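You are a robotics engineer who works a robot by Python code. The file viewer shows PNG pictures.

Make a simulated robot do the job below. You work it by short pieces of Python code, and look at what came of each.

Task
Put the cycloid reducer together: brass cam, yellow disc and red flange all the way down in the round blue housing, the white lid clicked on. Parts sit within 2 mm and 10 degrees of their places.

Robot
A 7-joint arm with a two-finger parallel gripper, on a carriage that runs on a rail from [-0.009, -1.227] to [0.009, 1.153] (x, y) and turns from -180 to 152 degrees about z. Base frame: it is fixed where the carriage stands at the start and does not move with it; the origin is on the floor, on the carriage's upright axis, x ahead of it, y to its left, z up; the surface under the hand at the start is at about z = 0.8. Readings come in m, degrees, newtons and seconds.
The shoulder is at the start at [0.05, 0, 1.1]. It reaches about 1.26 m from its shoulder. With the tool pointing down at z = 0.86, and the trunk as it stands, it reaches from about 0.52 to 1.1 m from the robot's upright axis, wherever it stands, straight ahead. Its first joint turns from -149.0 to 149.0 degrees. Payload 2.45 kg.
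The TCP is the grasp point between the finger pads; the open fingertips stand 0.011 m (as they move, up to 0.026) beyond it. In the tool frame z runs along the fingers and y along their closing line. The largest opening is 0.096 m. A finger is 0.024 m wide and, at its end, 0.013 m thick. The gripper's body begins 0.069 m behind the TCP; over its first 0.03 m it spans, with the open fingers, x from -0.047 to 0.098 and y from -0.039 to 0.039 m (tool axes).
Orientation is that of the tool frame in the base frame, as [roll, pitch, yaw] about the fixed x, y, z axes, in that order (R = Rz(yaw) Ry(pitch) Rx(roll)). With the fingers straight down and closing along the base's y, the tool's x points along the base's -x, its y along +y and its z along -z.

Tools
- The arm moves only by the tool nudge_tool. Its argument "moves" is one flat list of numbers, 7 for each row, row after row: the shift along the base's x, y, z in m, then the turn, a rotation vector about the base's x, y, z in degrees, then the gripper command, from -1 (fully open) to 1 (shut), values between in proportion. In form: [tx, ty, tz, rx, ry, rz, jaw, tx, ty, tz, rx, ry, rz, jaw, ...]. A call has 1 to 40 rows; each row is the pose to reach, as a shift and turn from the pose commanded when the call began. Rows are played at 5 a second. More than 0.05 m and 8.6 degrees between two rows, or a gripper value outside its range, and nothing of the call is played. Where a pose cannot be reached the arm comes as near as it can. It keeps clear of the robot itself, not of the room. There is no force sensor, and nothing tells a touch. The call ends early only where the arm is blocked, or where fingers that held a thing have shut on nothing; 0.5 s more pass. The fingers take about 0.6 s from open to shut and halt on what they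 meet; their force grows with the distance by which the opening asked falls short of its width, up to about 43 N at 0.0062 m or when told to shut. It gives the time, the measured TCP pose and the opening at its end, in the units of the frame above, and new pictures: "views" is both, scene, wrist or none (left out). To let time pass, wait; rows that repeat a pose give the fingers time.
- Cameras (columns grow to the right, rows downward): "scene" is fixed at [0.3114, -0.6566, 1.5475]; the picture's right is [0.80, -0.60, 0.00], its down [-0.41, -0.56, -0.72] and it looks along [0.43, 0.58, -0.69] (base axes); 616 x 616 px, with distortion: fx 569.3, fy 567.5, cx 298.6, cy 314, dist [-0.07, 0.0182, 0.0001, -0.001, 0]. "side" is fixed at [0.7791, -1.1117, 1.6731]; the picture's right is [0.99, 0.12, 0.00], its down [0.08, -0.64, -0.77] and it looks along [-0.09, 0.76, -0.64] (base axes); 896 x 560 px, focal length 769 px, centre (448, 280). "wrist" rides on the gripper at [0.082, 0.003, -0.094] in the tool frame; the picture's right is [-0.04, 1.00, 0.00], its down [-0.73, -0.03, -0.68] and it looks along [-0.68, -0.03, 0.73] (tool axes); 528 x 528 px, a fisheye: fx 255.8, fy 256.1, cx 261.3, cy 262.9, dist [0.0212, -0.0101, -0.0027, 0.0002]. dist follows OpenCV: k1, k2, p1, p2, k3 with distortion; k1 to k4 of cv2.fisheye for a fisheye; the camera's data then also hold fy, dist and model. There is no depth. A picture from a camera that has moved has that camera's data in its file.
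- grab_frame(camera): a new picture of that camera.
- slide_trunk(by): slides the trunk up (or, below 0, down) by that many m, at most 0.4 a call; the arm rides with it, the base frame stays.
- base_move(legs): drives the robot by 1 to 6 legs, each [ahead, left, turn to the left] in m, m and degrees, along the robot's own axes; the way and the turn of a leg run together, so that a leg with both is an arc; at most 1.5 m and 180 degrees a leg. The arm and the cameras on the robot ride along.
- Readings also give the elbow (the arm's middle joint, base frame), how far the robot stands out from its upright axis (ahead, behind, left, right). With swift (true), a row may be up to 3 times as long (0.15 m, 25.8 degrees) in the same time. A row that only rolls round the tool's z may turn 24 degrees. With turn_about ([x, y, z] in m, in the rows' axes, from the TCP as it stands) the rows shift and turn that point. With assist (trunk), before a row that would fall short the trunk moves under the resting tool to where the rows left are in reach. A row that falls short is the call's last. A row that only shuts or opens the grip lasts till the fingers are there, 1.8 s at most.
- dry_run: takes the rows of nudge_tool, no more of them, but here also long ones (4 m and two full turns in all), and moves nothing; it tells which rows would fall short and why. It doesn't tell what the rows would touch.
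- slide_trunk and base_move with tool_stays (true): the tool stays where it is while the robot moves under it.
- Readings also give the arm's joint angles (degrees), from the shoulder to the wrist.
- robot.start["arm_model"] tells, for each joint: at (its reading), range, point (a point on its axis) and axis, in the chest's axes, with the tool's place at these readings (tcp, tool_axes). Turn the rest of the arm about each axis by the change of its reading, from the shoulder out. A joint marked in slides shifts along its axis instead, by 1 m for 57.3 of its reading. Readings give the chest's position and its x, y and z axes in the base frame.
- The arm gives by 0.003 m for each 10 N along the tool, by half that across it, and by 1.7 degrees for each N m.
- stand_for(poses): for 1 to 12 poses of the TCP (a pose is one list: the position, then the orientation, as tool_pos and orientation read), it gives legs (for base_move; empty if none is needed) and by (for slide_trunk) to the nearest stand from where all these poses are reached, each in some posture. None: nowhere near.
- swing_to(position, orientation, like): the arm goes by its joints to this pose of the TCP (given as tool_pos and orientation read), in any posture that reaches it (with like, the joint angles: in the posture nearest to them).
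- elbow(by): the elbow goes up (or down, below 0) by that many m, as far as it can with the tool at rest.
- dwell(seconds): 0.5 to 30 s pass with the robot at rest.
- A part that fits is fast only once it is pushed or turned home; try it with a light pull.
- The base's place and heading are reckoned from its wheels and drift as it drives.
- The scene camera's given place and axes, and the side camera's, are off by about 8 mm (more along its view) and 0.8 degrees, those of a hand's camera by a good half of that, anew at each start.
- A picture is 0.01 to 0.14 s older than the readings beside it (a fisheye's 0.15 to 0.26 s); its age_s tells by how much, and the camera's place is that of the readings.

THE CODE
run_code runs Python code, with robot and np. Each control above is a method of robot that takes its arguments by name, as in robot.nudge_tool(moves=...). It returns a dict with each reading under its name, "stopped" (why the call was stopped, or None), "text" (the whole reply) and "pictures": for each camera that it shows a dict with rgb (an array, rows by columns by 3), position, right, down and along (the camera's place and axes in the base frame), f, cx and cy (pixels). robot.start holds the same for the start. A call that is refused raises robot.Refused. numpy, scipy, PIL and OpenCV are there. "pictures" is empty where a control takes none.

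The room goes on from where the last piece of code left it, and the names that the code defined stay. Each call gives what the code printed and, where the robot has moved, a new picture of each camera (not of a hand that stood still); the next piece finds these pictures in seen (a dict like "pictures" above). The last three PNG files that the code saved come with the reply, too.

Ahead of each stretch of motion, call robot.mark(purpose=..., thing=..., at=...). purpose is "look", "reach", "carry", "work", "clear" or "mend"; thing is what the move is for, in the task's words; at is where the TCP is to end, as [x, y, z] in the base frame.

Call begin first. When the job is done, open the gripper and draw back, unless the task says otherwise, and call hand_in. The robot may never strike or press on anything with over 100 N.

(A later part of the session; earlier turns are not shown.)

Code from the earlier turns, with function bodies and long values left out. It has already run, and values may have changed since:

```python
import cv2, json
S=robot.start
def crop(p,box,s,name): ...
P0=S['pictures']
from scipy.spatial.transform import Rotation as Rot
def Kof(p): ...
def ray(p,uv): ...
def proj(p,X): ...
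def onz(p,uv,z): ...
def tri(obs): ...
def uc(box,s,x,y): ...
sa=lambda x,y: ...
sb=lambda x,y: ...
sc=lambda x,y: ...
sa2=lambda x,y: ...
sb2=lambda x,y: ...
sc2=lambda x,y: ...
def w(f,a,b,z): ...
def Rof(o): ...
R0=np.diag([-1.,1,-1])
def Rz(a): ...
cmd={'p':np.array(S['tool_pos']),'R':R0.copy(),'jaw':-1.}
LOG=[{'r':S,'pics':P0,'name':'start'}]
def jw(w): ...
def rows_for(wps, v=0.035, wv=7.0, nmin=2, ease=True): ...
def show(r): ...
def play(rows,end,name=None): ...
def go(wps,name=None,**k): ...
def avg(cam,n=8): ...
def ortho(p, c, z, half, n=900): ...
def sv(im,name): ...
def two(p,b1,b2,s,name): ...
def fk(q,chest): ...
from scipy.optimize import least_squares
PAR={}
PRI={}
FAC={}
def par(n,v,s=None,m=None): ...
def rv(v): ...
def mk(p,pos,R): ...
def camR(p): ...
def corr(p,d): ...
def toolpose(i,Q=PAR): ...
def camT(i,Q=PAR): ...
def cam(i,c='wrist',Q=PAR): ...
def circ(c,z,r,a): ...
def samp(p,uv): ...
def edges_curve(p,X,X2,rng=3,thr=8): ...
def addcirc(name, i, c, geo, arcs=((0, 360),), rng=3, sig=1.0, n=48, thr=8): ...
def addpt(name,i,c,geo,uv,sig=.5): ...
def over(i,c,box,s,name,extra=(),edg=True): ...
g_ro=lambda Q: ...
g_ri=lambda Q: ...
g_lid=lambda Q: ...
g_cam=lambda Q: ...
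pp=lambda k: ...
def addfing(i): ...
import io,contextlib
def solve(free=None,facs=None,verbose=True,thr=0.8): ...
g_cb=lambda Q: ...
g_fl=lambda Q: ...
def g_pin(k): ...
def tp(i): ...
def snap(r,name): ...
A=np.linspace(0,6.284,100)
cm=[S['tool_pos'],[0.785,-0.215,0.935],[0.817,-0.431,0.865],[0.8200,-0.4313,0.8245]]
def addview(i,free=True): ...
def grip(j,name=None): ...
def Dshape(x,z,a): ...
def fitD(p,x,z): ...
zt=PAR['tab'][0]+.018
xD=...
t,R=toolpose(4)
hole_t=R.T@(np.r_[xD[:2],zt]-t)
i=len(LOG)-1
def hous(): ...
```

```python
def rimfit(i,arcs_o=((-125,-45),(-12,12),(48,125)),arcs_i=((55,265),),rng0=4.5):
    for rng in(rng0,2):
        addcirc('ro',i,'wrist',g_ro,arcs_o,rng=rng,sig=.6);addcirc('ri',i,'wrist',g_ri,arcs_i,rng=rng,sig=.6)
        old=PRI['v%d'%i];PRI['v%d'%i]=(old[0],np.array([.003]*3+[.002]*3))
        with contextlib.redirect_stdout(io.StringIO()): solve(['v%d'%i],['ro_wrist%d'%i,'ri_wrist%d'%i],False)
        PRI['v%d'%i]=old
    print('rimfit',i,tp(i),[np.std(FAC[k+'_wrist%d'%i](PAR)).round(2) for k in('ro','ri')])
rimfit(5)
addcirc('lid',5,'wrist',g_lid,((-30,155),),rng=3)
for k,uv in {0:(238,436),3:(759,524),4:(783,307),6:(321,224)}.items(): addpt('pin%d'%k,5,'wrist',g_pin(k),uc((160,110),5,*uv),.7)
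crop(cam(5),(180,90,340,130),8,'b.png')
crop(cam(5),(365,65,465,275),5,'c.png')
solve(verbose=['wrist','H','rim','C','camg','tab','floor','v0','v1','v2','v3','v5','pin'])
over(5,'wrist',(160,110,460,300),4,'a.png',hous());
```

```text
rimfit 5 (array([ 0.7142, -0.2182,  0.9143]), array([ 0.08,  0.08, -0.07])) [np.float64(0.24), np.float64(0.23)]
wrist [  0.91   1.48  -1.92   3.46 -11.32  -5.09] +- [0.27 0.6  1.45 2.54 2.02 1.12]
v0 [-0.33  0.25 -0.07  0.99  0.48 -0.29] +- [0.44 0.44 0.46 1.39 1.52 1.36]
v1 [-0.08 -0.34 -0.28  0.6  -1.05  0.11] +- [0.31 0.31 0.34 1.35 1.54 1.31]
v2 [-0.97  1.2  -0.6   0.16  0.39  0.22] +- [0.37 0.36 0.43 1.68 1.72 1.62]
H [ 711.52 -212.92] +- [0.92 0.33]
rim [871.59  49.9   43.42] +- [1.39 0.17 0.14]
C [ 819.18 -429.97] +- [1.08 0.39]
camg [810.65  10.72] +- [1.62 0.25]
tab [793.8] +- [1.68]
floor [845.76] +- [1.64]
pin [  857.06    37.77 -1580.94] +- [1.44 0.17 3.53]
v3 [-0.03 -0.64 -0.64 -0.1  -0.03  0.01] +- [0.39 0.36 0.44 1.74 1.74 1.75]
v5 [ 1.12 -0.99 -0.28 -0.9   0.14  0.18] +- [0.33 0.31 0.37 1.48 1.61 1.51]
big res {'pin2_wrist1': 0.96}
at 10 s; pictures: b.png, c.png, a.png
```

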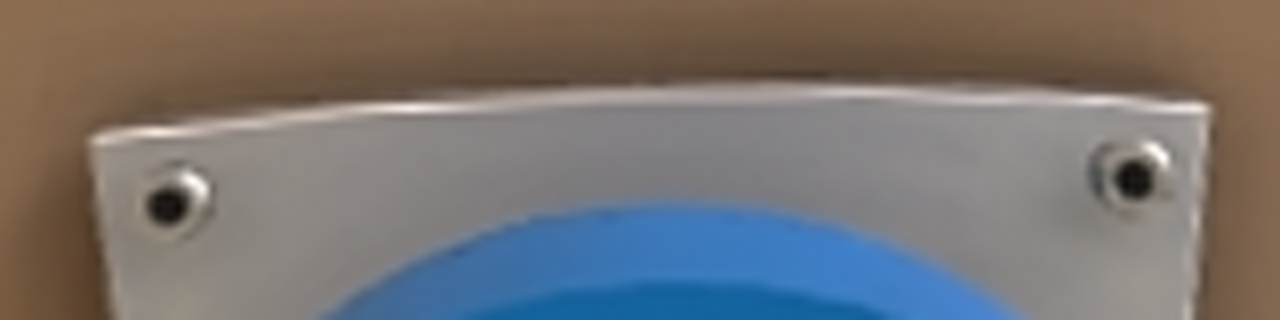

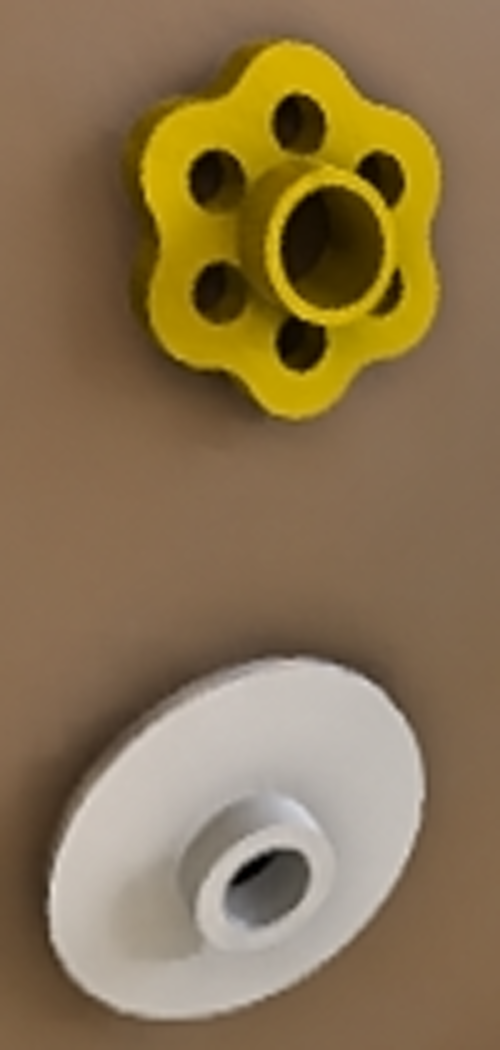

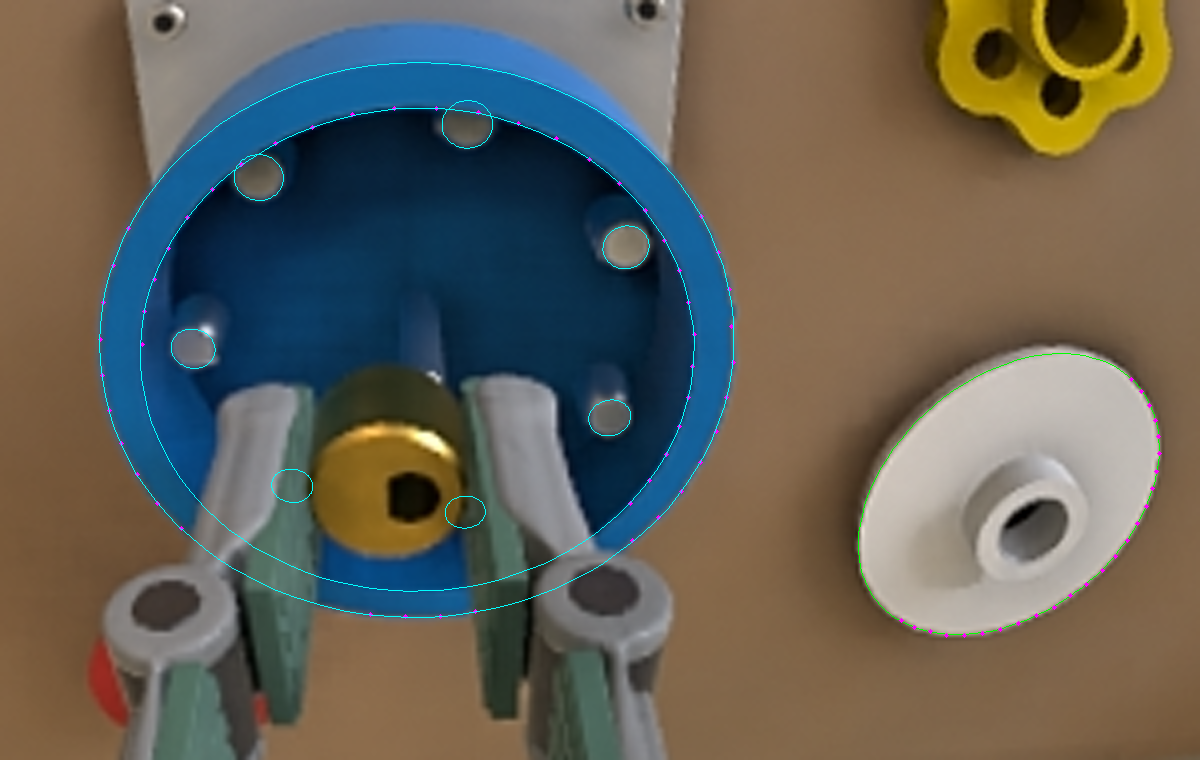

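```python
addpt('p_c2',5,'wrist',pp('c2'),uc((180,90),8,88,135));addpt('p_c1',5,'wrist',pp('c1'),uc((180,90),8,1213,102))
for i in range(6): PRI['v%d'%i]=(PRI['v%d'%i][0],np.array([.0007]*3+[np.radians(.1)]*3))
solve(verbose=['wrist','H','rim','C','camg','tab','floor','v0','v1','v2','v3','v5','p_camhole'])
hz=toolpose(3)[0][2]-(PAR['tab'][0]+.018)/2-PAR['p_camhole'][2]/2;print(hz)
t,R=toolpose(5)
xD=fitD(cam(5),[t[0]-.002,t[1]+.0026,.0042,.003,-1.6],t[2]-hz)
print(tp(5),'hole-tcp',xD[:2]-t[:2],'needed',(PAR['H']-xD[:2])*1e3)
cc=xD[:2]+[0,-.003]
ex=[circ(cc,t[2]-hz-.001,.011,A),circ(cc,t[2]-hz-.018,.011,A),circ(PAR['H'],PAR['floor'][0],.004,A),circ(PAR['H'],.8757,.004,A)]
over(5,'wrist',(220,170,300,260),10,'a.png',ex);
LOG[5]['pics']['scene']=avg('scene');LOG[5]['pics']['side']=avg('side')
over(5,'scene',(315,325,375,385),14,'b.png',ex);over(5,'side',(440,265,500,325),14,'c.png',ex);
```

```text
wrist [  0.96   1.48  -1.91   3.43 -10.98  -5.  ] +- [0.28 0.62 1.45 2.73 2.13 1.15]
v0 [-0.34  0.35 -0.09  0.65  0.35 -0.26] +- [0.57 0.58 0.61 1.46 1.55 1.36]
v1 [-0.04 -0.39 -0.24  0.64 -0.67 -0.  ] +- [0.4  0.4  0.43 1.36 1.56 1.31]
v2 [-1.08  1.23 -0.62  0.11  0.25  0.13] +- [0.48 0.48 0.57 1.7  1.73 1.62]
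H [ 711.54 -212.98] +- [0.95 0.41]
rim [871.77  49.86  43.38] +- [1.43 0.18 0.15]
C [ 819.01 -429.99] +- [1.14 0.51]
camg [810.79  10.7 ] +- [1.67 0.25]
p_camhole [ 818.91 -426.54  811.7 ] +- [1.14 0.52 1.6 ]
tab [793.96] +- [1.74]
floor [846.03] +- [1.68]
v3 [-0.05 -0.67 -0.69 -0.06 -0.02  0.  ] +- [0.53 0.49 0.59 1.74 1.74 1.75]
v5 [ 1.22 -1.05 -0.22 -0.79  0.03  0.43] +- [0.42 0.4  0.47 1.46 1.58 1.47]
big res {'pin2_wrist1': 0.95}
0.01298590915920439
D [ 712.39 -214.82    4.11    2.78] -92.3 rms 0.065
(array([ 0.714 , -0.2175,  0.9139]), array([ 0.03,  0.07, -0.04])) hole-tcp [-0.0016  0.0027] needed [-0.856   1.8431]
std 0.6946077829240644 [0. 0. 0.]
std 0.684682772625605 [0. 0. 0.]
at 10 s; pictures: a.png, b.png, c.png
```

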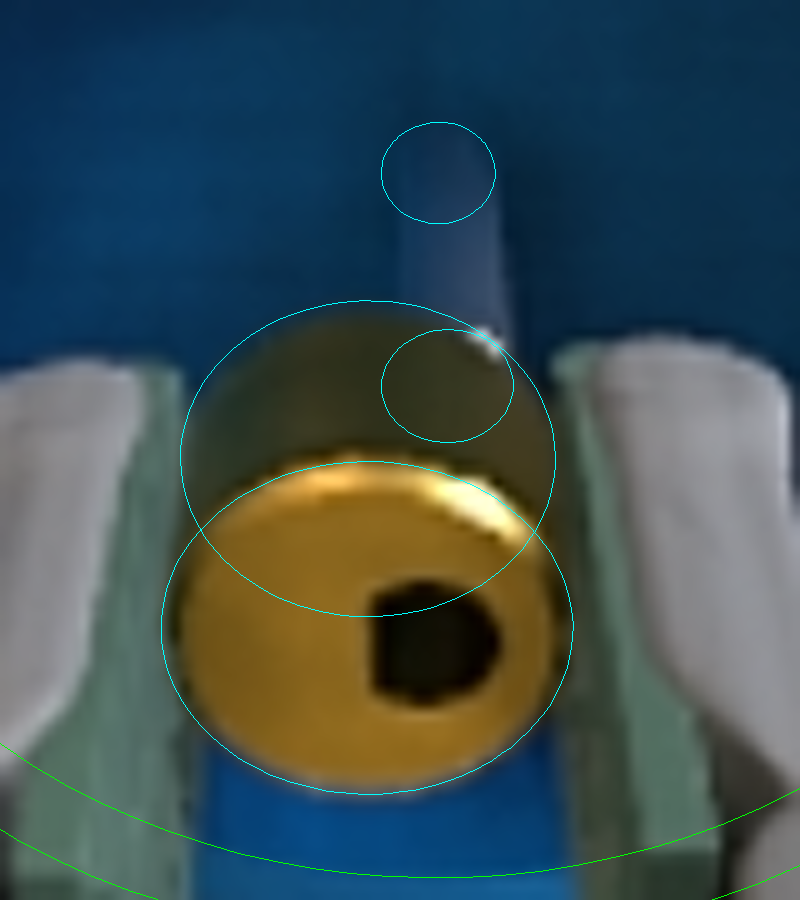

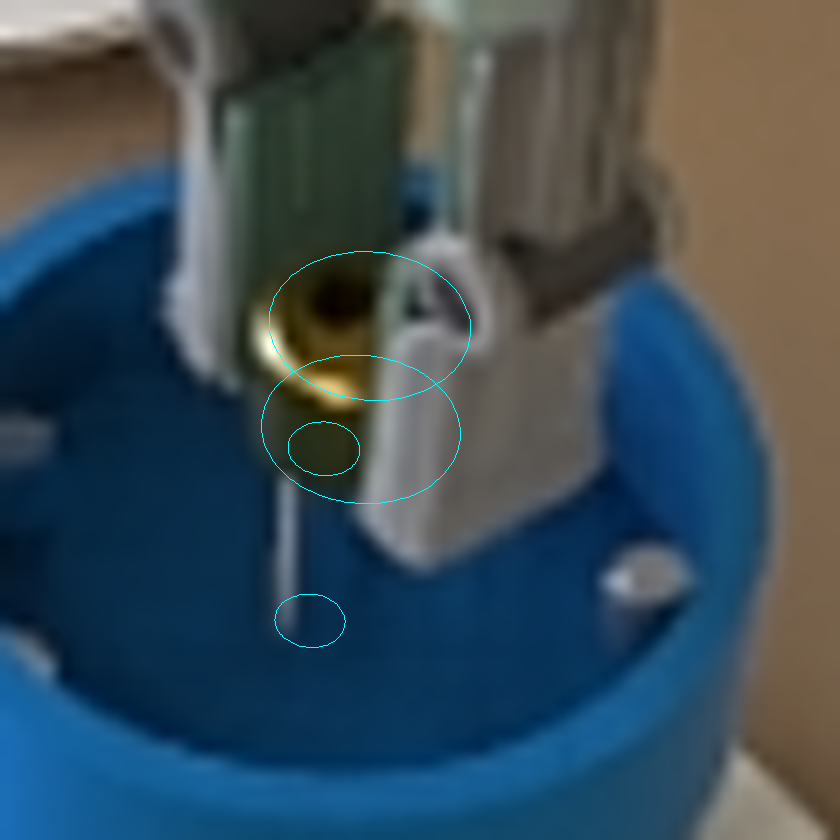

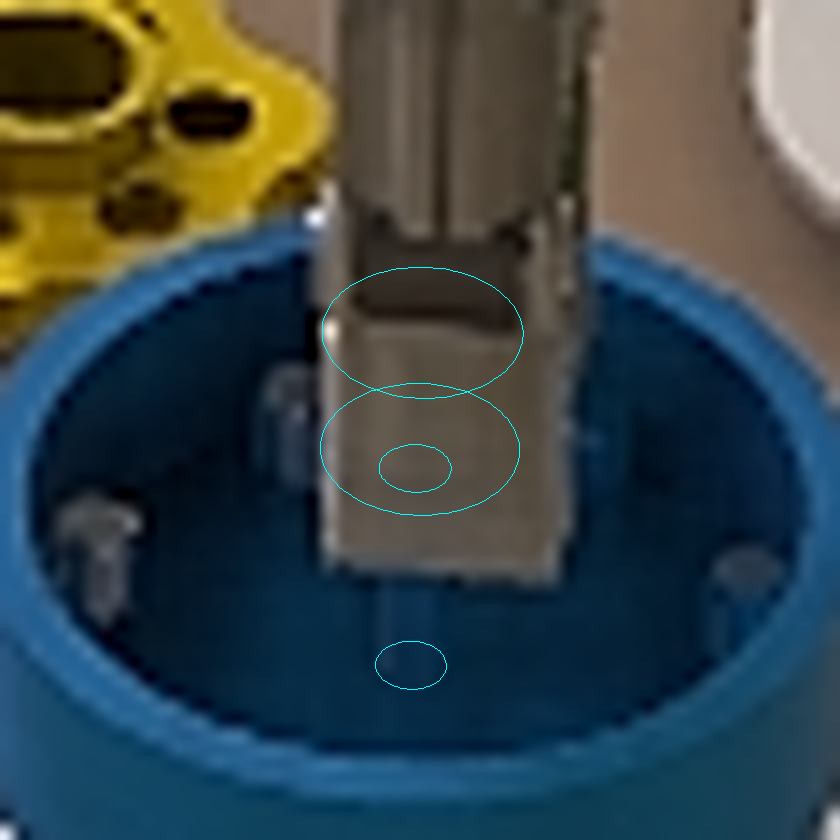

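```python
X=np.r_[xD[:2],t[2]-hz]
print((proj(cam(5,'scene'),X)-[315,325]+.5)*14)
print(tri([(cam(5),proj(cam(5),X)[0]),(cam(5,'scene'),uc((315,325),14,342,297))]),X)
over(5,'scene',(326,337,352,363),30,'a.png',[Dshape(xD,X[2],A),circ(cc,X[2]-.001,.011,A)],edg=False)
x3=fitD(cam(3),[PAR['C'][0],PAR['C'][1]+.003,.0042,.003,-1.6],toolpose(3)[0][2]-hz)
over(3,'scene',(467,429,493,455),30,'b.png',[Dshape(x3,toolpose(3)[0][2]-hz,A),circ(x3[:2]+[0,-.003],toolpose(3)[0][2]-hz-.001,.011,A)],edg=False)
over(5,'scene',(300,325,380,400),11,'c.png',hous(),edg=False);
```

```text
[[353.0807 302.8376]]
(array([ 0.7108, -0.2148,  0.9028]), [array([-0. , -0.2]), array([ 0., -0.])]) [ 0.7124 -0.2148  0.9009]
D [ 818.85 -426.97    4.05    3.02] -88.3 rms 0.081
at 10 s; pictures: a.png, b.png, c.png
```

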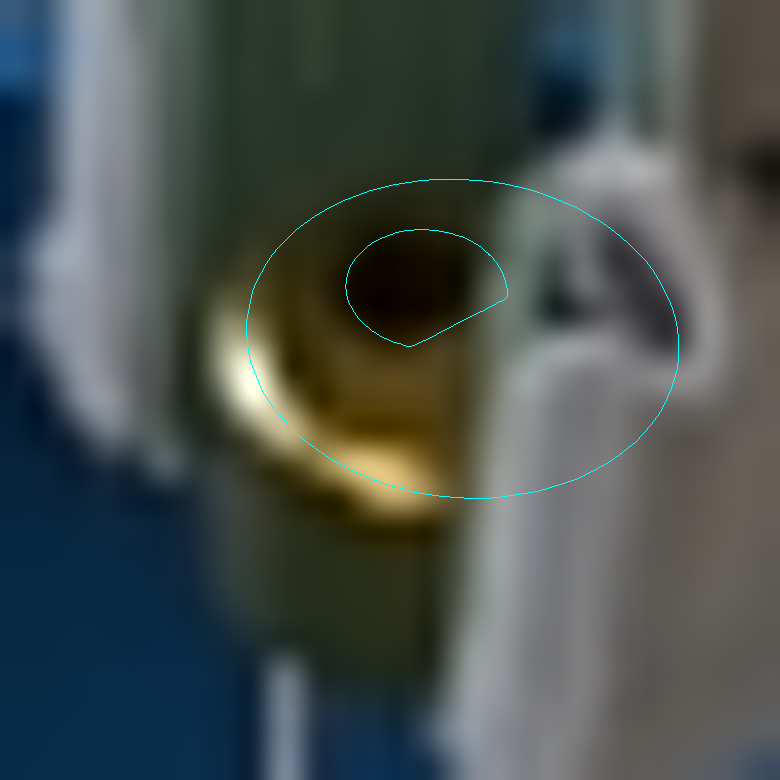

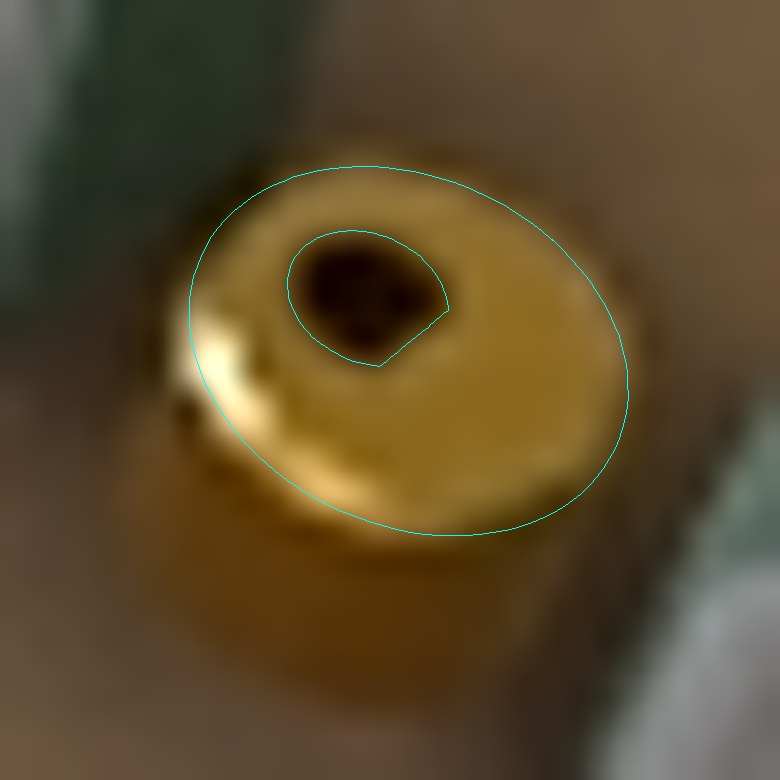

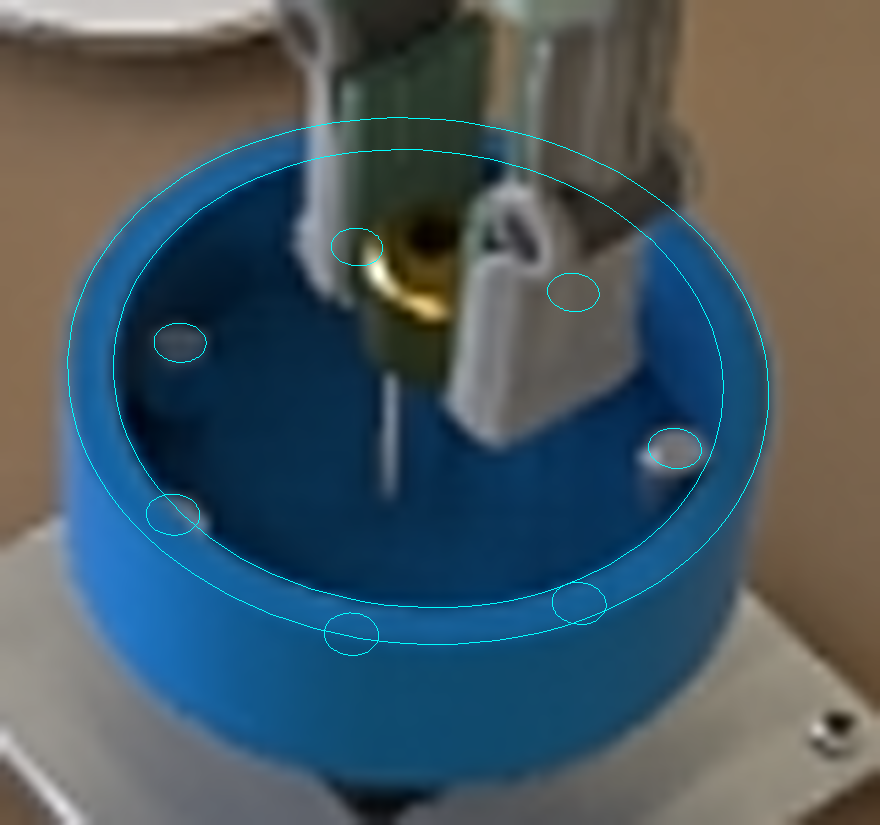

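```python
def fingpts(i,Q=PAR):
    w=LOG[i]['r']['grip_width'];h=w/2
    z=np.interp(w,[0,.022,.0365,.0453,.0696,.096],[.026,.0258,.0254,Q['f2'][1],Q['f1'][1],Q['f0'][1]])
    return h,z
def tw(i,X,Q=PAR):
    t,R=toolpose(i,Q);return t+np.array(X,float).reshape(-1,3)@R.T
tiles={'side':[],'scene':[]};boxes={}
for i in(0,1,2,4,5):
    h,z=fingpts(i);hx,L,kx,ky,kz,e=PAR['pad']
    ex=[tw(i,[[.012,-h-.013,z-.03],[.012,-h-.013,z],[-.012,-h-.013,z],[-.012,-h-.013,z-.03]]),tw(i,np.c_[kx+0*A,-(h+ky+.0008)+.003*np.cos(A),z-kz+.003*np.sin(A)])]
    for c in tiles:
        u=np.round(proj(cam(i,c),tw(i,[0,-h-.01,z-.022]))[0]).astype(int);b=(u[0]-17,u[1]-23,u[0]+17,u[1]+23);boxes[i,c]=b
        tiles[c].append(over(i,c,b,10,None,ex,edg=False))
sv(np.hstack(tiles['side']),'a.png');sv(np.hstack(tiles['scene']),'b.png')
```

```text
at 10 s; pictures: a.png, b.png
```

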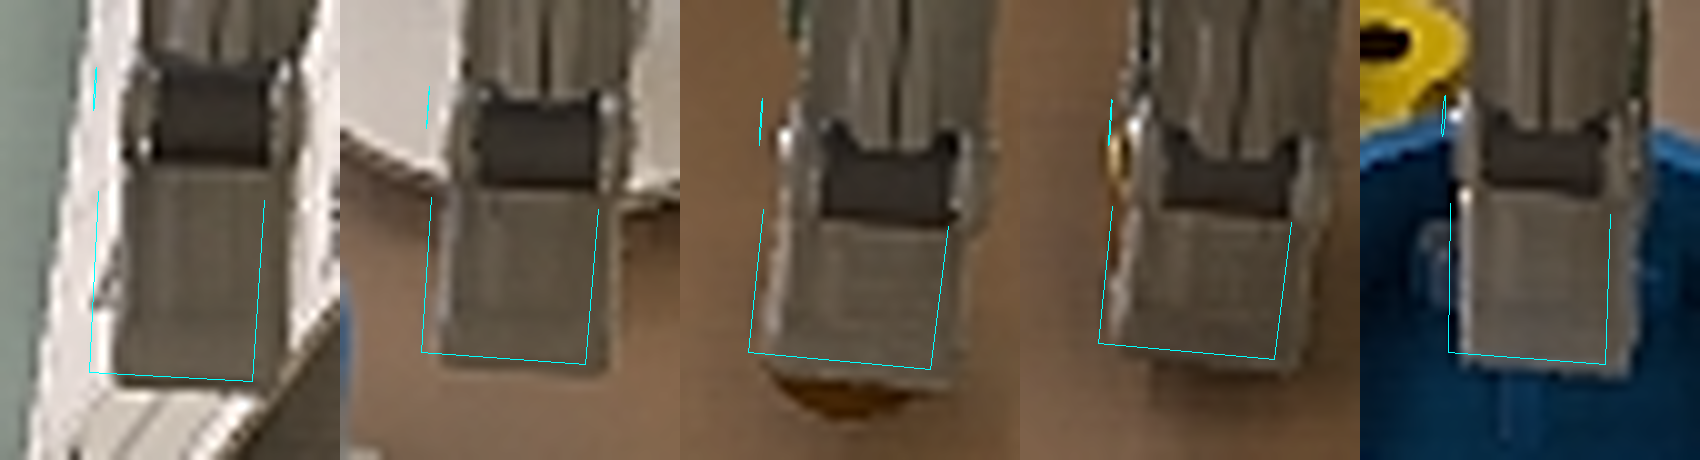

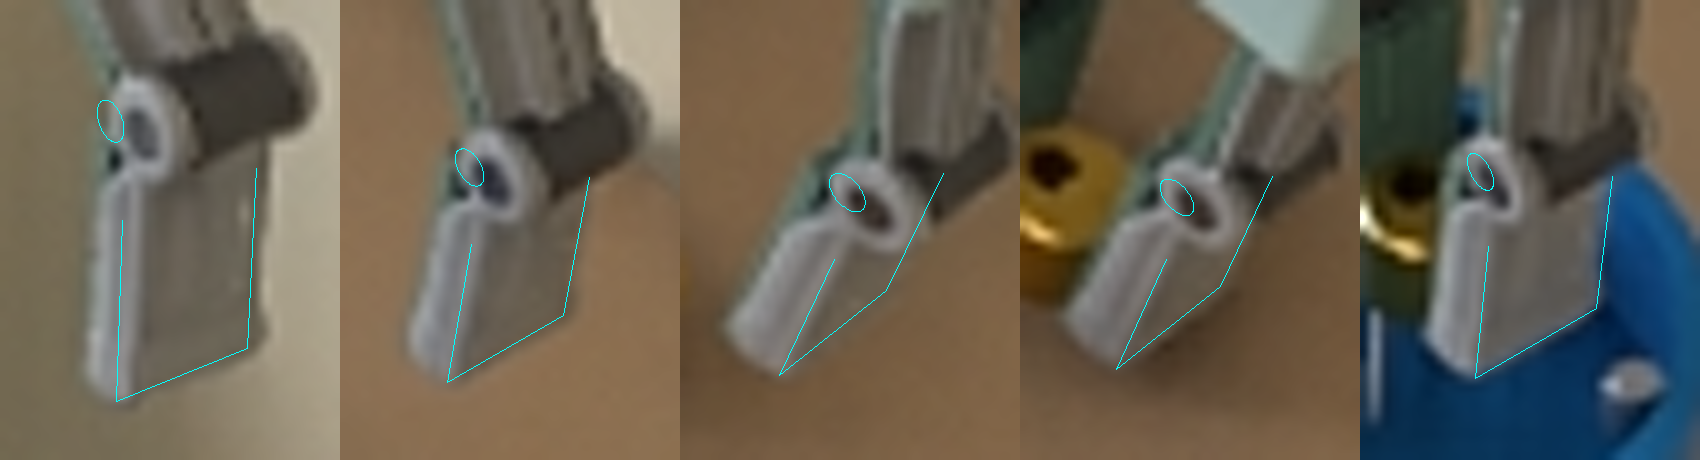

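```python
par('f5',[.011,.026,0],[.001,.01,.002])
def fX(Q,k):
    hx,L,kx,ky,kz,e=Q['pad'];h,z,t=Q[k]
    return np.array([[[hx+e,s*(h-t),z],[-hx-e,s*(h-t),z],[hx,s*(h+t),z-L],[-hx,s*(h+t),z-L],[kx,s*(h+t+ky),z-kz]] for s in(-1,1)]).reshape(-1,3)
uv5=np.array([uc((160,110),5,*a) for a in [(389,485),(337,737),(375,906),(207,757),(578,476),(622,726),(611,897),(756,739)]])
FAC['fing5']=lambda Q:((proj(camT(5,Q),fX(Q,'f5')[[0,2,3,4,5,7,8,9]])-uv5)/.6).ravel()
par('roll',[.007,.004],.005)
fk_={0:'f0',1:'f1',2:'f2',4:'f5',5:'f5'}
for i,uv in {0:(143,131),1:(151,180),2:(186,205),4:(174,207),5:(129,182)}.items():
    addpt('kn',i,'scene',(lambda Q,i=i:tw(i,fX(Q,fk_[i])[4],Q)),uc(boxes[i,'scene'],10,*uv),.3)
for i,uv in {0:(211,165),1:(200,188),2:(205,223),4:(206,214),5:(182,192)}.items():
    addpt('roll',i,'side',(lambda Q,i=i:tw(i,fX(Q,fk_[i])[4]*[0,1,1]+[0,-Q['roll'][0],Q['roll'][1]],Q)),uc(boxes[i,'side'],10,*uv),.35)
def same34(Q):
    a,b=toolpose(3,Q),toolpose(4,Q);return np.r_[(a[0]-b[0])/.0002,cv2.Rodrigues(a[1]@b[1].T)[0].ravel()/.001]
FAC['same34']=same34
par('hole',[.0016,.0027,.013],.01)
uvh=proj(cam(5),X)[0]
addpt('hole',5,'wrist',lambda Q:tw(5,Q['hole'],Q),uvh,.2)
addpt('hole',5,'scene',lambda Q:tw(5,Q['hole'],Q),uc((326,337),30,405,290),.3)
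addpt('hole',4,'scene',lambda Q:tw(4,Q['hole'],Q),uc(boxes[4,'scene'],10,33,166),.3)
FAC['holez']=lambda Q:np.array([(tw(4,Q['hole'],Q)[0,2]-Q['p_camhole'][2])/.0003])
solve(verbose=['wrist','scene','side','pad','f0','f1','f2','f5','H','rim','C','camg','tab','floor','v0','v1','v2','v3','v5','p_camhole','hole','pin'],thr=.7)
print('needed',(PAR['H']-tw(5,PAR['hole'])[0,:2])*1e3)
for i in range(6): print(tp(i),(tp(i)[0]-LOG[i]['cmd'])*1e3)
```

```text
wrist [ 1.12  1.72 -5.2   3.09 -9.88 -5.03] +- [0.26 0.61 0.87 2.63 1.93 1.12]
scene [-6.03  0.26  6.08  4.7   0.95 10.48] +- [2.9  2.56 1.85 2.72 3.29 1.78]
side [-5.97 -1.23  5.22  3.77 -9.15 -3.89] +- [3.25 3.81 3.29 3.09 2.93 2.1 ]
v0 [ 0.01  0.12 -0.25  1.17  1.31 -0.49] +- [0.55 0.57 0.56 1.42 1.44 1.35]
v1 [-0.21 -0.47 -0.13  0.44 -0.74  0.36] +- [0.36 0.36 0.39 1.3  1.47 1.28]
v2 [-0.97  1.39 -0.73  0.11  0.34  0.46] +- [0.42 0.4  0.5  1.62 1.68 1.6 ]
pad [11.3  42.05 12.81 11.21 45.71  0.64] +- [0.12 0.32 0.43 0.22 0.59 0.16]
f0 [48.79 11.15  0.83] +- [0.26 0.68 0.13]
f1 [35.6  20.67  0.79] +- [0.21 0.71 0.12]
f2 [23.62 25.19  0.9 ] +- [0.17 0.71 0.11]
H [ 709.22 -213.  ] +- [0.55 0.37]
rim [874.34  49.88  43.39] +- [0.99 0.16 0.13]
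C [ 816.59 -429.78] +- [0.71 0.42]
camg [814.07  10.63] +- [1.24 0.24]
p_camhole [ 816.36 -426.33  815.09] +- [0.62 0.43 1.04]
tab [797.2] +- [1.3]
floor [848.57] +- [1.31]
pin [  859.86    37.75 -1581.53] +- [1.06 0.17 3.5 ]
v3 [-0.01 -0.6  -0.47 -0.69 -0.23 -0.13] +- [0.4  0.4  0.43 1.32 1.31 1.32]
v5 [ 0.91 -1.12 -0.14 -0.94 -0.7   0.22] +- [0.38 0.37 0.43 1.42 1.56 1.46]
f5 [11.39 26.43  0.75] +- [0.16 0.71 0.15]
hole [ 4.01  2.78 10.02] +- [0.58 0.12 1.02]
big res {'p_c1_scene0': 0.92, 'pin2_wrist1': 0.93, 'kn_scene0': 0.86, 'kn_scene5': 2.09, 'roll_side1': 0.78, 'hole_scene5': 1.33, 'hole_scene4': 1.14}
needed [-0.4643  1.7984]
(array([ 0.7592, -0.0513,  1.0989]), array([ 0.03,  0.03, -0.04])) [ 0.1885  0.3479 -0.2841]
(array([ 0.7854, -0.2142,  0.9357]), array([ 0.12, -0.19, -0.02])) [0.4353 0.8291 0.6797]
(array([ 0.8168, -0.4305,  0.8647]), array([ 0.15,  0.09, -0.  ])) [-0.1802  0.4845 -0.3323]
(array([ 0.82  , -0.4308,  0.825 ]), array([ 0.11,  0.12, -0.02])) [-0.0182  0.5257  0.5353]
(array([ 0.8201, -0.4308,  0.8251]), array([ 0.1 ,  0.11, -0.02])) [0.0674 0.463  0.6114]
(array([ 0.7137, -0.2176,  0.914 ]), array([ 0.02,  0.03, -0.05])) [ 0.0968 -1.3884  0.9624]
at 10 s; pictures: none, as the robot has not moved
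```

```python
for k in FAC:
    if k[:2] in('kn','ho') or k[:4]=='roll': print(k,FAC[k](PAR).round(1))
def shift(a,b,box):
    f=lambda p:cv2.cvtColor(p['rgb'][box[1]:box[3],box[0]:box[2]],cv2.COLOR_RGB2GRAY).astype(np.float32)
    return cv2.findTransformECC(f(a),f(b),np.eye(2,3,dtype=np.float32),cv2.MOTION_TRANSLATION)[1][:,2].round(2)
for i in(1,2,4,5):
    print(i,shift(P0['scene'],LOG[i]['pics']['scene'],(300,395,385,432)),shift(P0['side'],LOG[i]['pics']['side'],(425,335,455,365)),shift(P0['scene'],LOG[i]['pics']['scene'],(120,450,260,530)))
print(shift(P0['scene'],LOG[5]['pics']['scene'],(230,328,285,375)),shift(P0['scene'],LOG[5]['pics']['scene'],(285,372,390,430)))
sv(np.hstack([over(i,'scene',boxes[i,'scene'],18,None,[tw(i,fX(PAR,'f5')[4]+np.c_[0*A,.0035*np.cos(A),.0035*np.sin(A)])],edg=False) for i in(4,5)]),'a.png')
```

```text
kn_scene0 [-1.2  0.1]
kn_scene1 [-0.2 -0.5]
kn_scene2 [0.7 0.2]
kn_scene4 [-0.6  0. ]
kn_scene5 [ 3.  -0.1]
roll_side0 [-0.3 -0.3]
roll_side1 [-1.1  0.1]
roll_side2 [-0.7 -0.4]
roll_side4 [0.  0.5]
roll_side5 [ 0.7 -0. ]
hole_wrist5 [-0.1 -0.1]
hole_scene5 [ 1.8 -0.6]
hole_scene4 [-1.6  0.2]
holez [0.]
1 [-0.01 -0.03] [0.01 0.02] [-0.    0.02]
2 [0.05 0.1 ] [-0.    0.06] [-0.02 -0.01]
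4 [0.09 0.08] [-0.02  0.05] [-0.01  0.01]
5 [0.04 0.04] [0.01 0.01] [0.   0.01]
[ 0.04 -0.03] [0.03 0.05]
at 10 s; pictures: a.png
```

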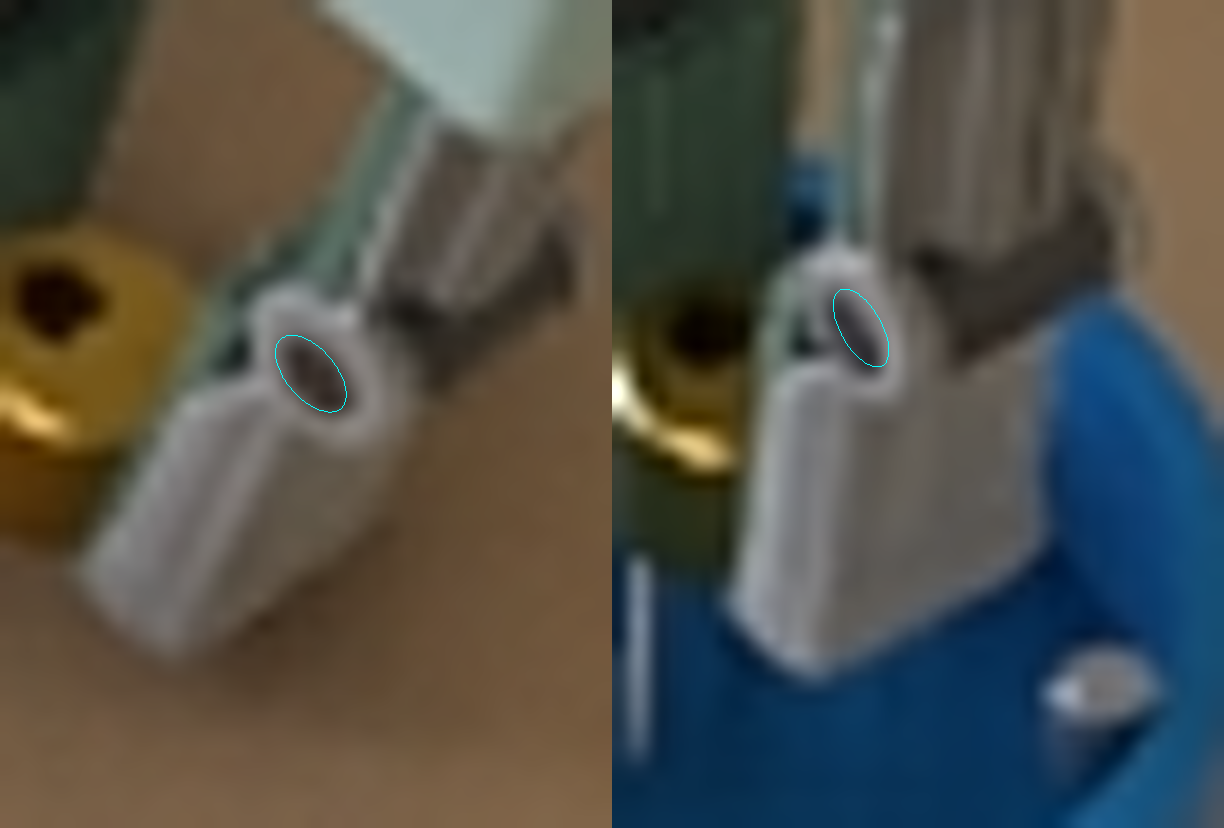

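```python
addpt('kn',5,'scene',(lambda Q:tw(5,fX(Q,'f5')[4],Q)),uc(boxes[5,'scene'],10,136,181),.3)
solve(verbose=['wrist','H','rim','tab','floor','hole','p_shaft'])
d=PAR['H']-tw(5,PAR['hole'])[0,:2];print('needed',d*1e3)
xy=cmd['p'][:2]+d
robot.mark(purpose='carry',thing='brass cam',at=[*xy,0.9015])
r=go([([*xy,0.910],0.8,1),([*xy,0.9015],0.8,1)],'camengage',v=0.0025)
i=len(LOG)-1
rimfit(i);print('off',(PAR['H']-tw(i,PAR['hole'])[0,:2])*1e3)
Xh=tw(i,PAR['hole'])[0];print(Xh);fitD(cam(i),[*Xh[:2],.0042,.003,-1.6],Xh[2])
over(i,'wrist',(160,110,360,300),5,'a.png',hous());
```

```text
wrist [ 1.12  1.73 -5.2   3.04 -9.9  -5.02] +- [0.26 0.61 0.87 2.62 1.93 1.12]
H [ 709.22 -213.  ] +- [0.55 0.37]
rim [874.36  49.87  43.39] +- [0.99 0.16 0.13]
p_shaft [ 709.12 -212.42  878.02] +- [0.6  0.45 1.27]
tab [797.19] +- [1.3]
floor [848.6] +- [1.31]
hole [ 4.01  2.78 10.03] +- [0.58 0.12 1.03]
big res {'p_c1_scene0': 0.92, 'pin2_wrist1': 0.94, 'hole_scene5': 1.41, 'hole_scene4': 1.15}
needed [-0.4844  1.8017]
t 11.3 pos [0.7131, -0.2132, 0.909] ori [180.0, -0.2, -179.5] w 0.0221 stopped None | cmd [ 0.7131 -0.2144  0.9015] err mm [-0.   1.2  7.5]
LOG 6 camengage
pic pose [ 0.7134 -0.2141  0.9051] [0.03 0.1  0.49]
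rimfit 6 (array([ 0.7135, -0.2137,  0.9074]), array([0.04, 0.1 , 0.49])) [np.float64(0.57), np.float64(0.28)]
off [-0.2412 -2.0551]
[ 0.7095 -0.2109  0.8974]
D [ 709.47 -210.95    4.09    2.77] -91.5 rms 0.06
at 11 s; pictures: scene, wrist, side, a.png
```

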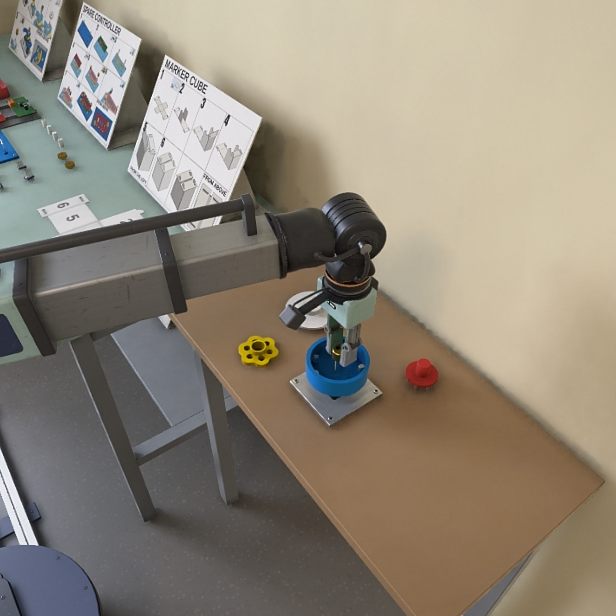

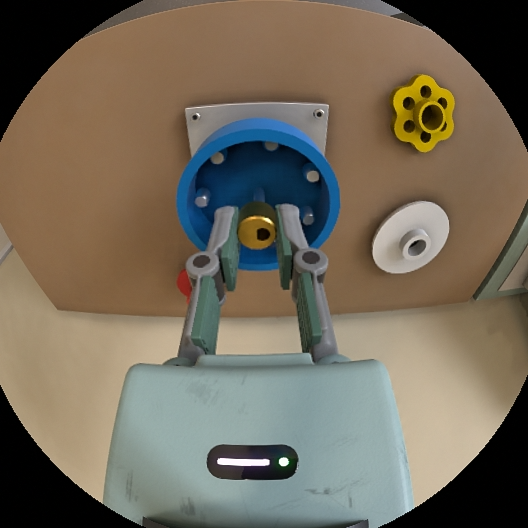

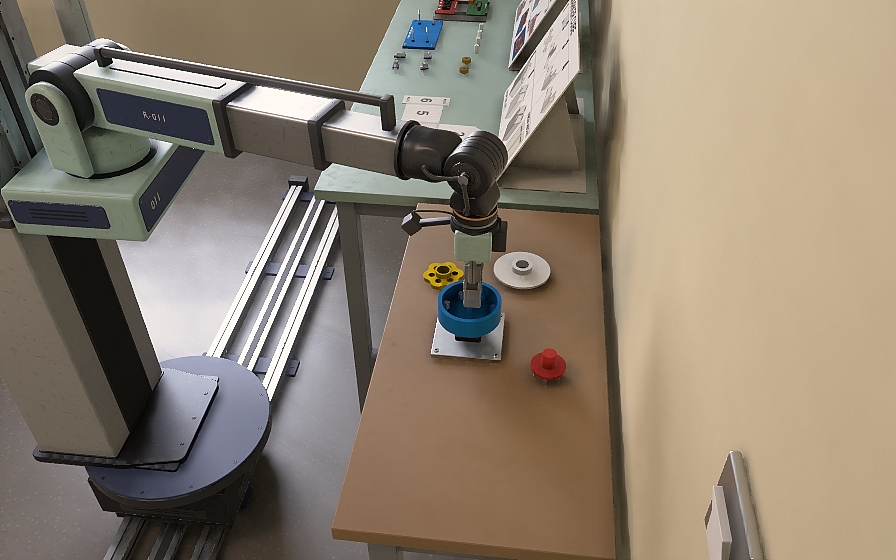

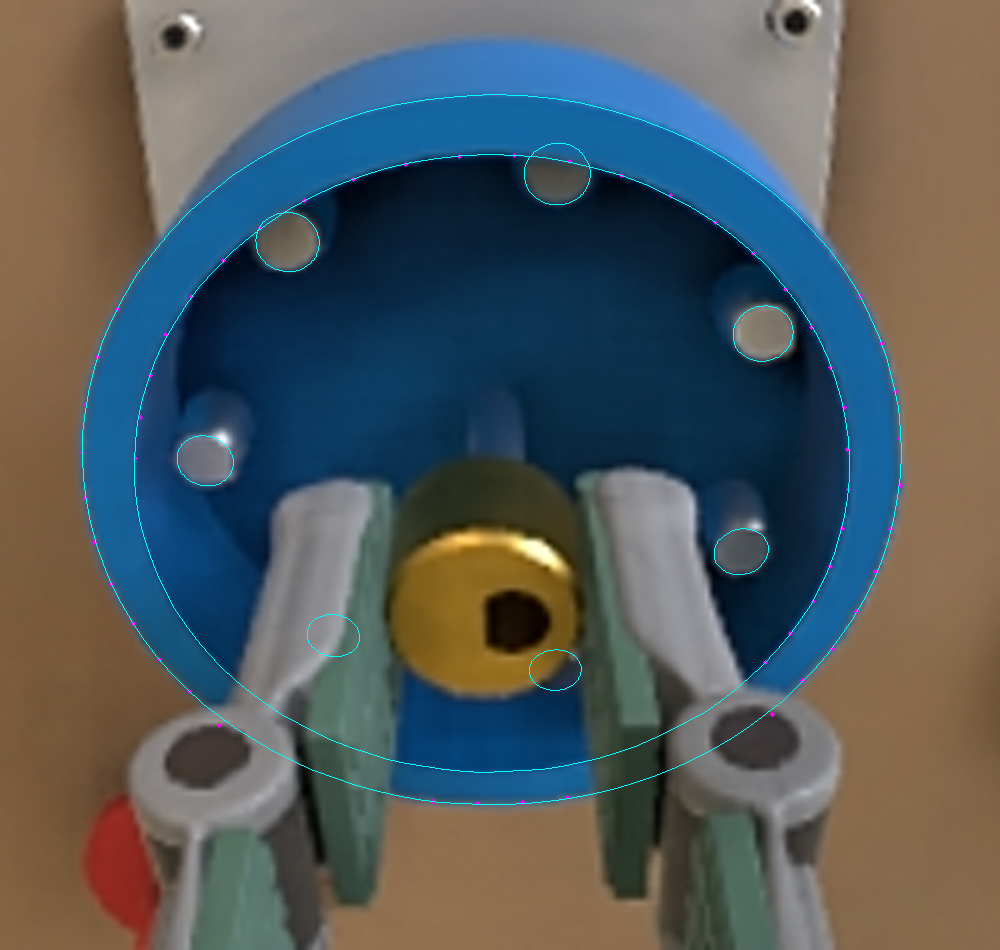

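```python
def go(wps,name=None,hold=0,**k):
    rows,end=rows_for(wps,**k)
    if hold: rows=np.vstack([rows]+[rows[-1:]]*hold)
    return play(rows,end,name)
xy=cmd['p'][:2]+[-.0002,-.002]
robot.mark(purpose='mend',thing='brass cam',at=[*xy,0.903])
def seq(pts,name=None):
    rows=[[*(np.array(p)-cmd['p']),*Rot.from_matrix((Rz(y)@R0 if np.isscalar(y) else y)@cmd['R'].T).as_rotvec(degrees=True),j] for p,y,j in pts]
    p,y,j=pts[-1]
    return play(np.array(rows),(np.array(p,float),Rz(y)@R0 if np.isscalar(y) else y,j),name)
r=seq([([*cmd['p'][:2],0.907],0.8,1),([*xy,0.908],0.8,1),([*xy,0.9073],0.8,1),([*xy,0.906],0.8,1),([*xy,0.9045],0.8,1),([*xy,0.903],0.8,1)],'camengage2')
i=len(LOG)-1
AO=((-125,-55),(-12,12),(58,125))
rimfit(i,AO);print('off',(PAR['H']-tw(i,PAR['hole'])[0,:2])*1e3)
over(i,'wrist',(160,110,360,300),5,'a.png',hous());
```

```text
t 12.9 pos [0.7125, -0.2153, 0.9034] ori [180.0, -0.2, -179.5] w 0.0221 stopped None | cmd [ 0.7129 -0.2164  0.903 ] err mm [-0.4  1.1  0.4]
LOG 7 camengage2
pic pose [ 0.7128 -0.216   0.9032] [0.16 0.07 0.52]
rimfit 7 (array([ 0.7127, -0.2161,  0.9034]), array([0.17, 0.08, 0.52])) [np.float64(0.33), np.float64(0.19)]
off [0.5594 0.2783]
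at 13 s; pictures: scene, wrist, side, a.png
```

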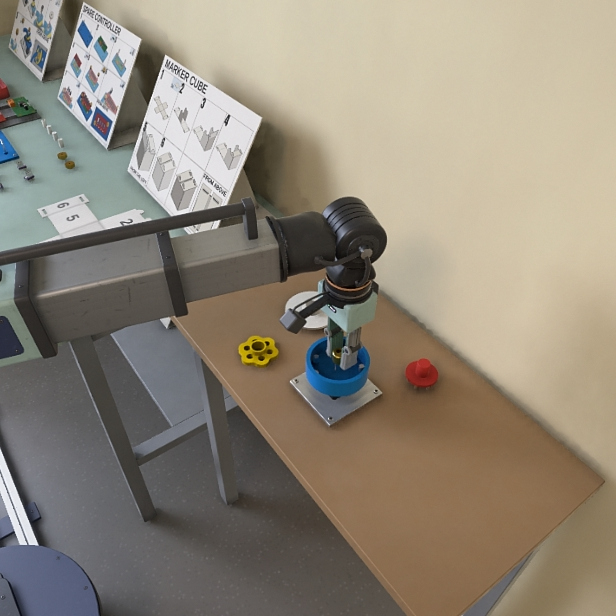

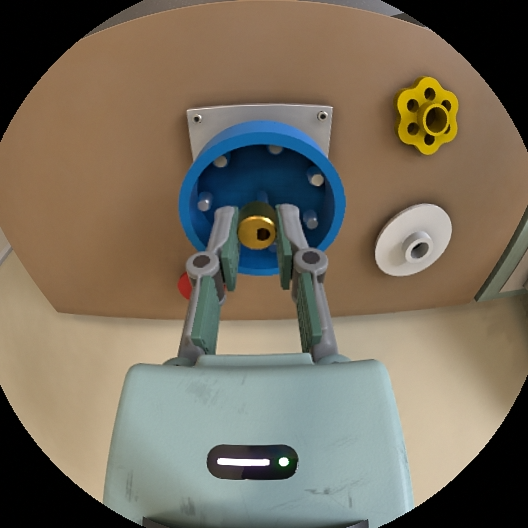

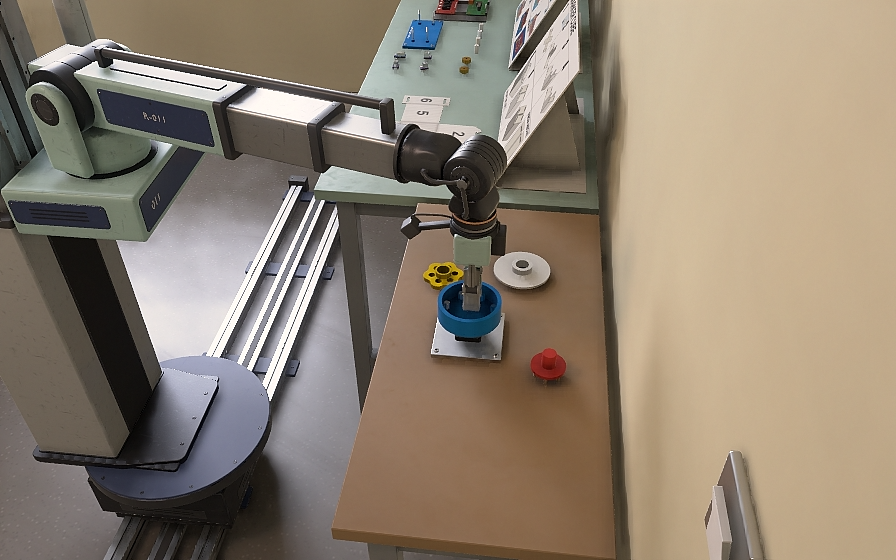

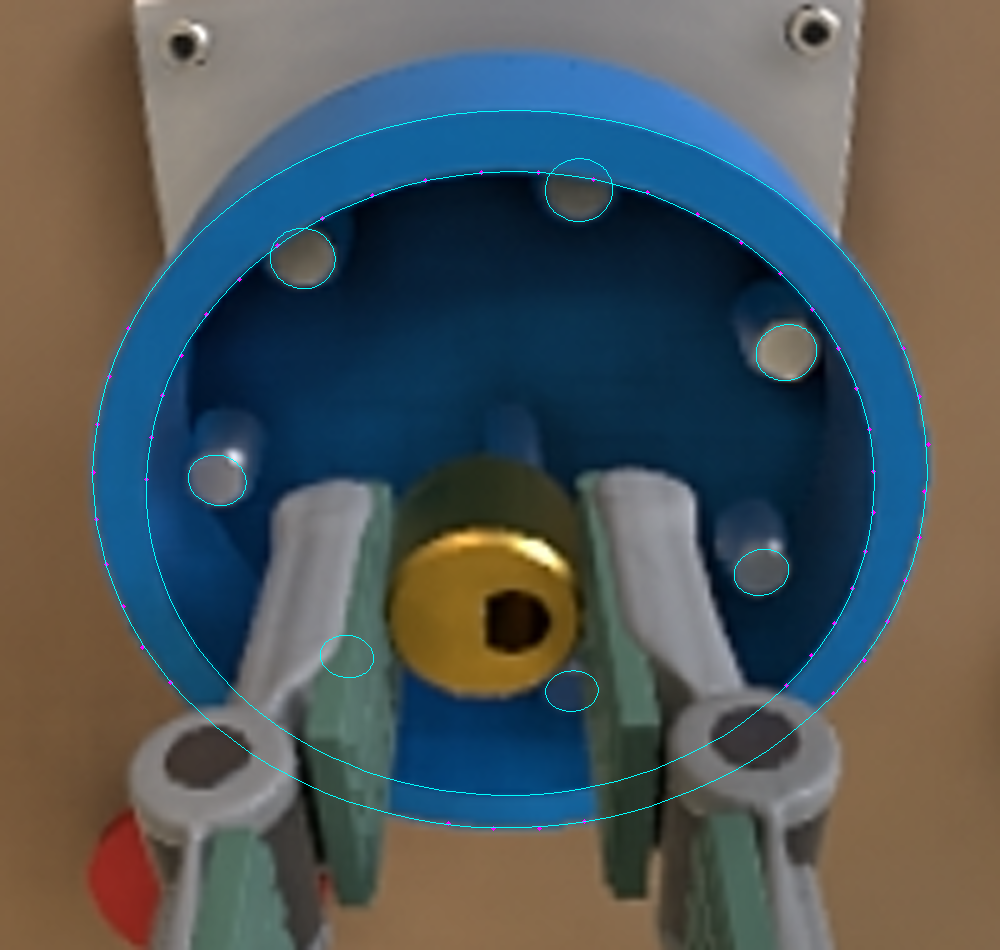

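```python
xy=cmd['p'][:2]+[.0002,.0001]
robot.mark(purpose='work',thing='brass cam',at=[*xy,0.874])
r=go([([*xy,0.874],0.8,1)],'camdown',v=0.006)
i=len(LOG)-1
PAR['v%d'%i][:3]=np.array([*xy,.8775])-toolpose(i,{})[0]
rimfit(i,((-125,-65),(-10,10),(68,125)),((70,265),));print('off',(PAR['H']-tw(i,PAR['hole'])[0,:2])*1e3,'cam top',tw(i,PAR['hole']))
over(i,'wrist',(140,120,380,330),4,'a.png',hous());
```

```text
t 14.3 pos [0.7115, -0.216, 0.8778] ori [-179.9, -0.1, -179.5] w 0.0221 stopped None | cmd [ 0.7131 -0.2163  0.874 ] err mm [-1.6  0.3  3.8]
LOG 8 camdown
pic pose [ 0.7123 -0.2163  0.8758] [-0.06  0.08  0.47]
rimfit 8 (array([ 0.7128, -0.2158,  0.8774]), array([-0.03,  0.07,  0.47])) [np.float64(0.22), np.float64(0.2)]
off [0.4405 0.0755] cam top [[ 0.7088 -0.2131  0.8673]]
at 14 s; pictures: scene, wrist, side, a.png
```

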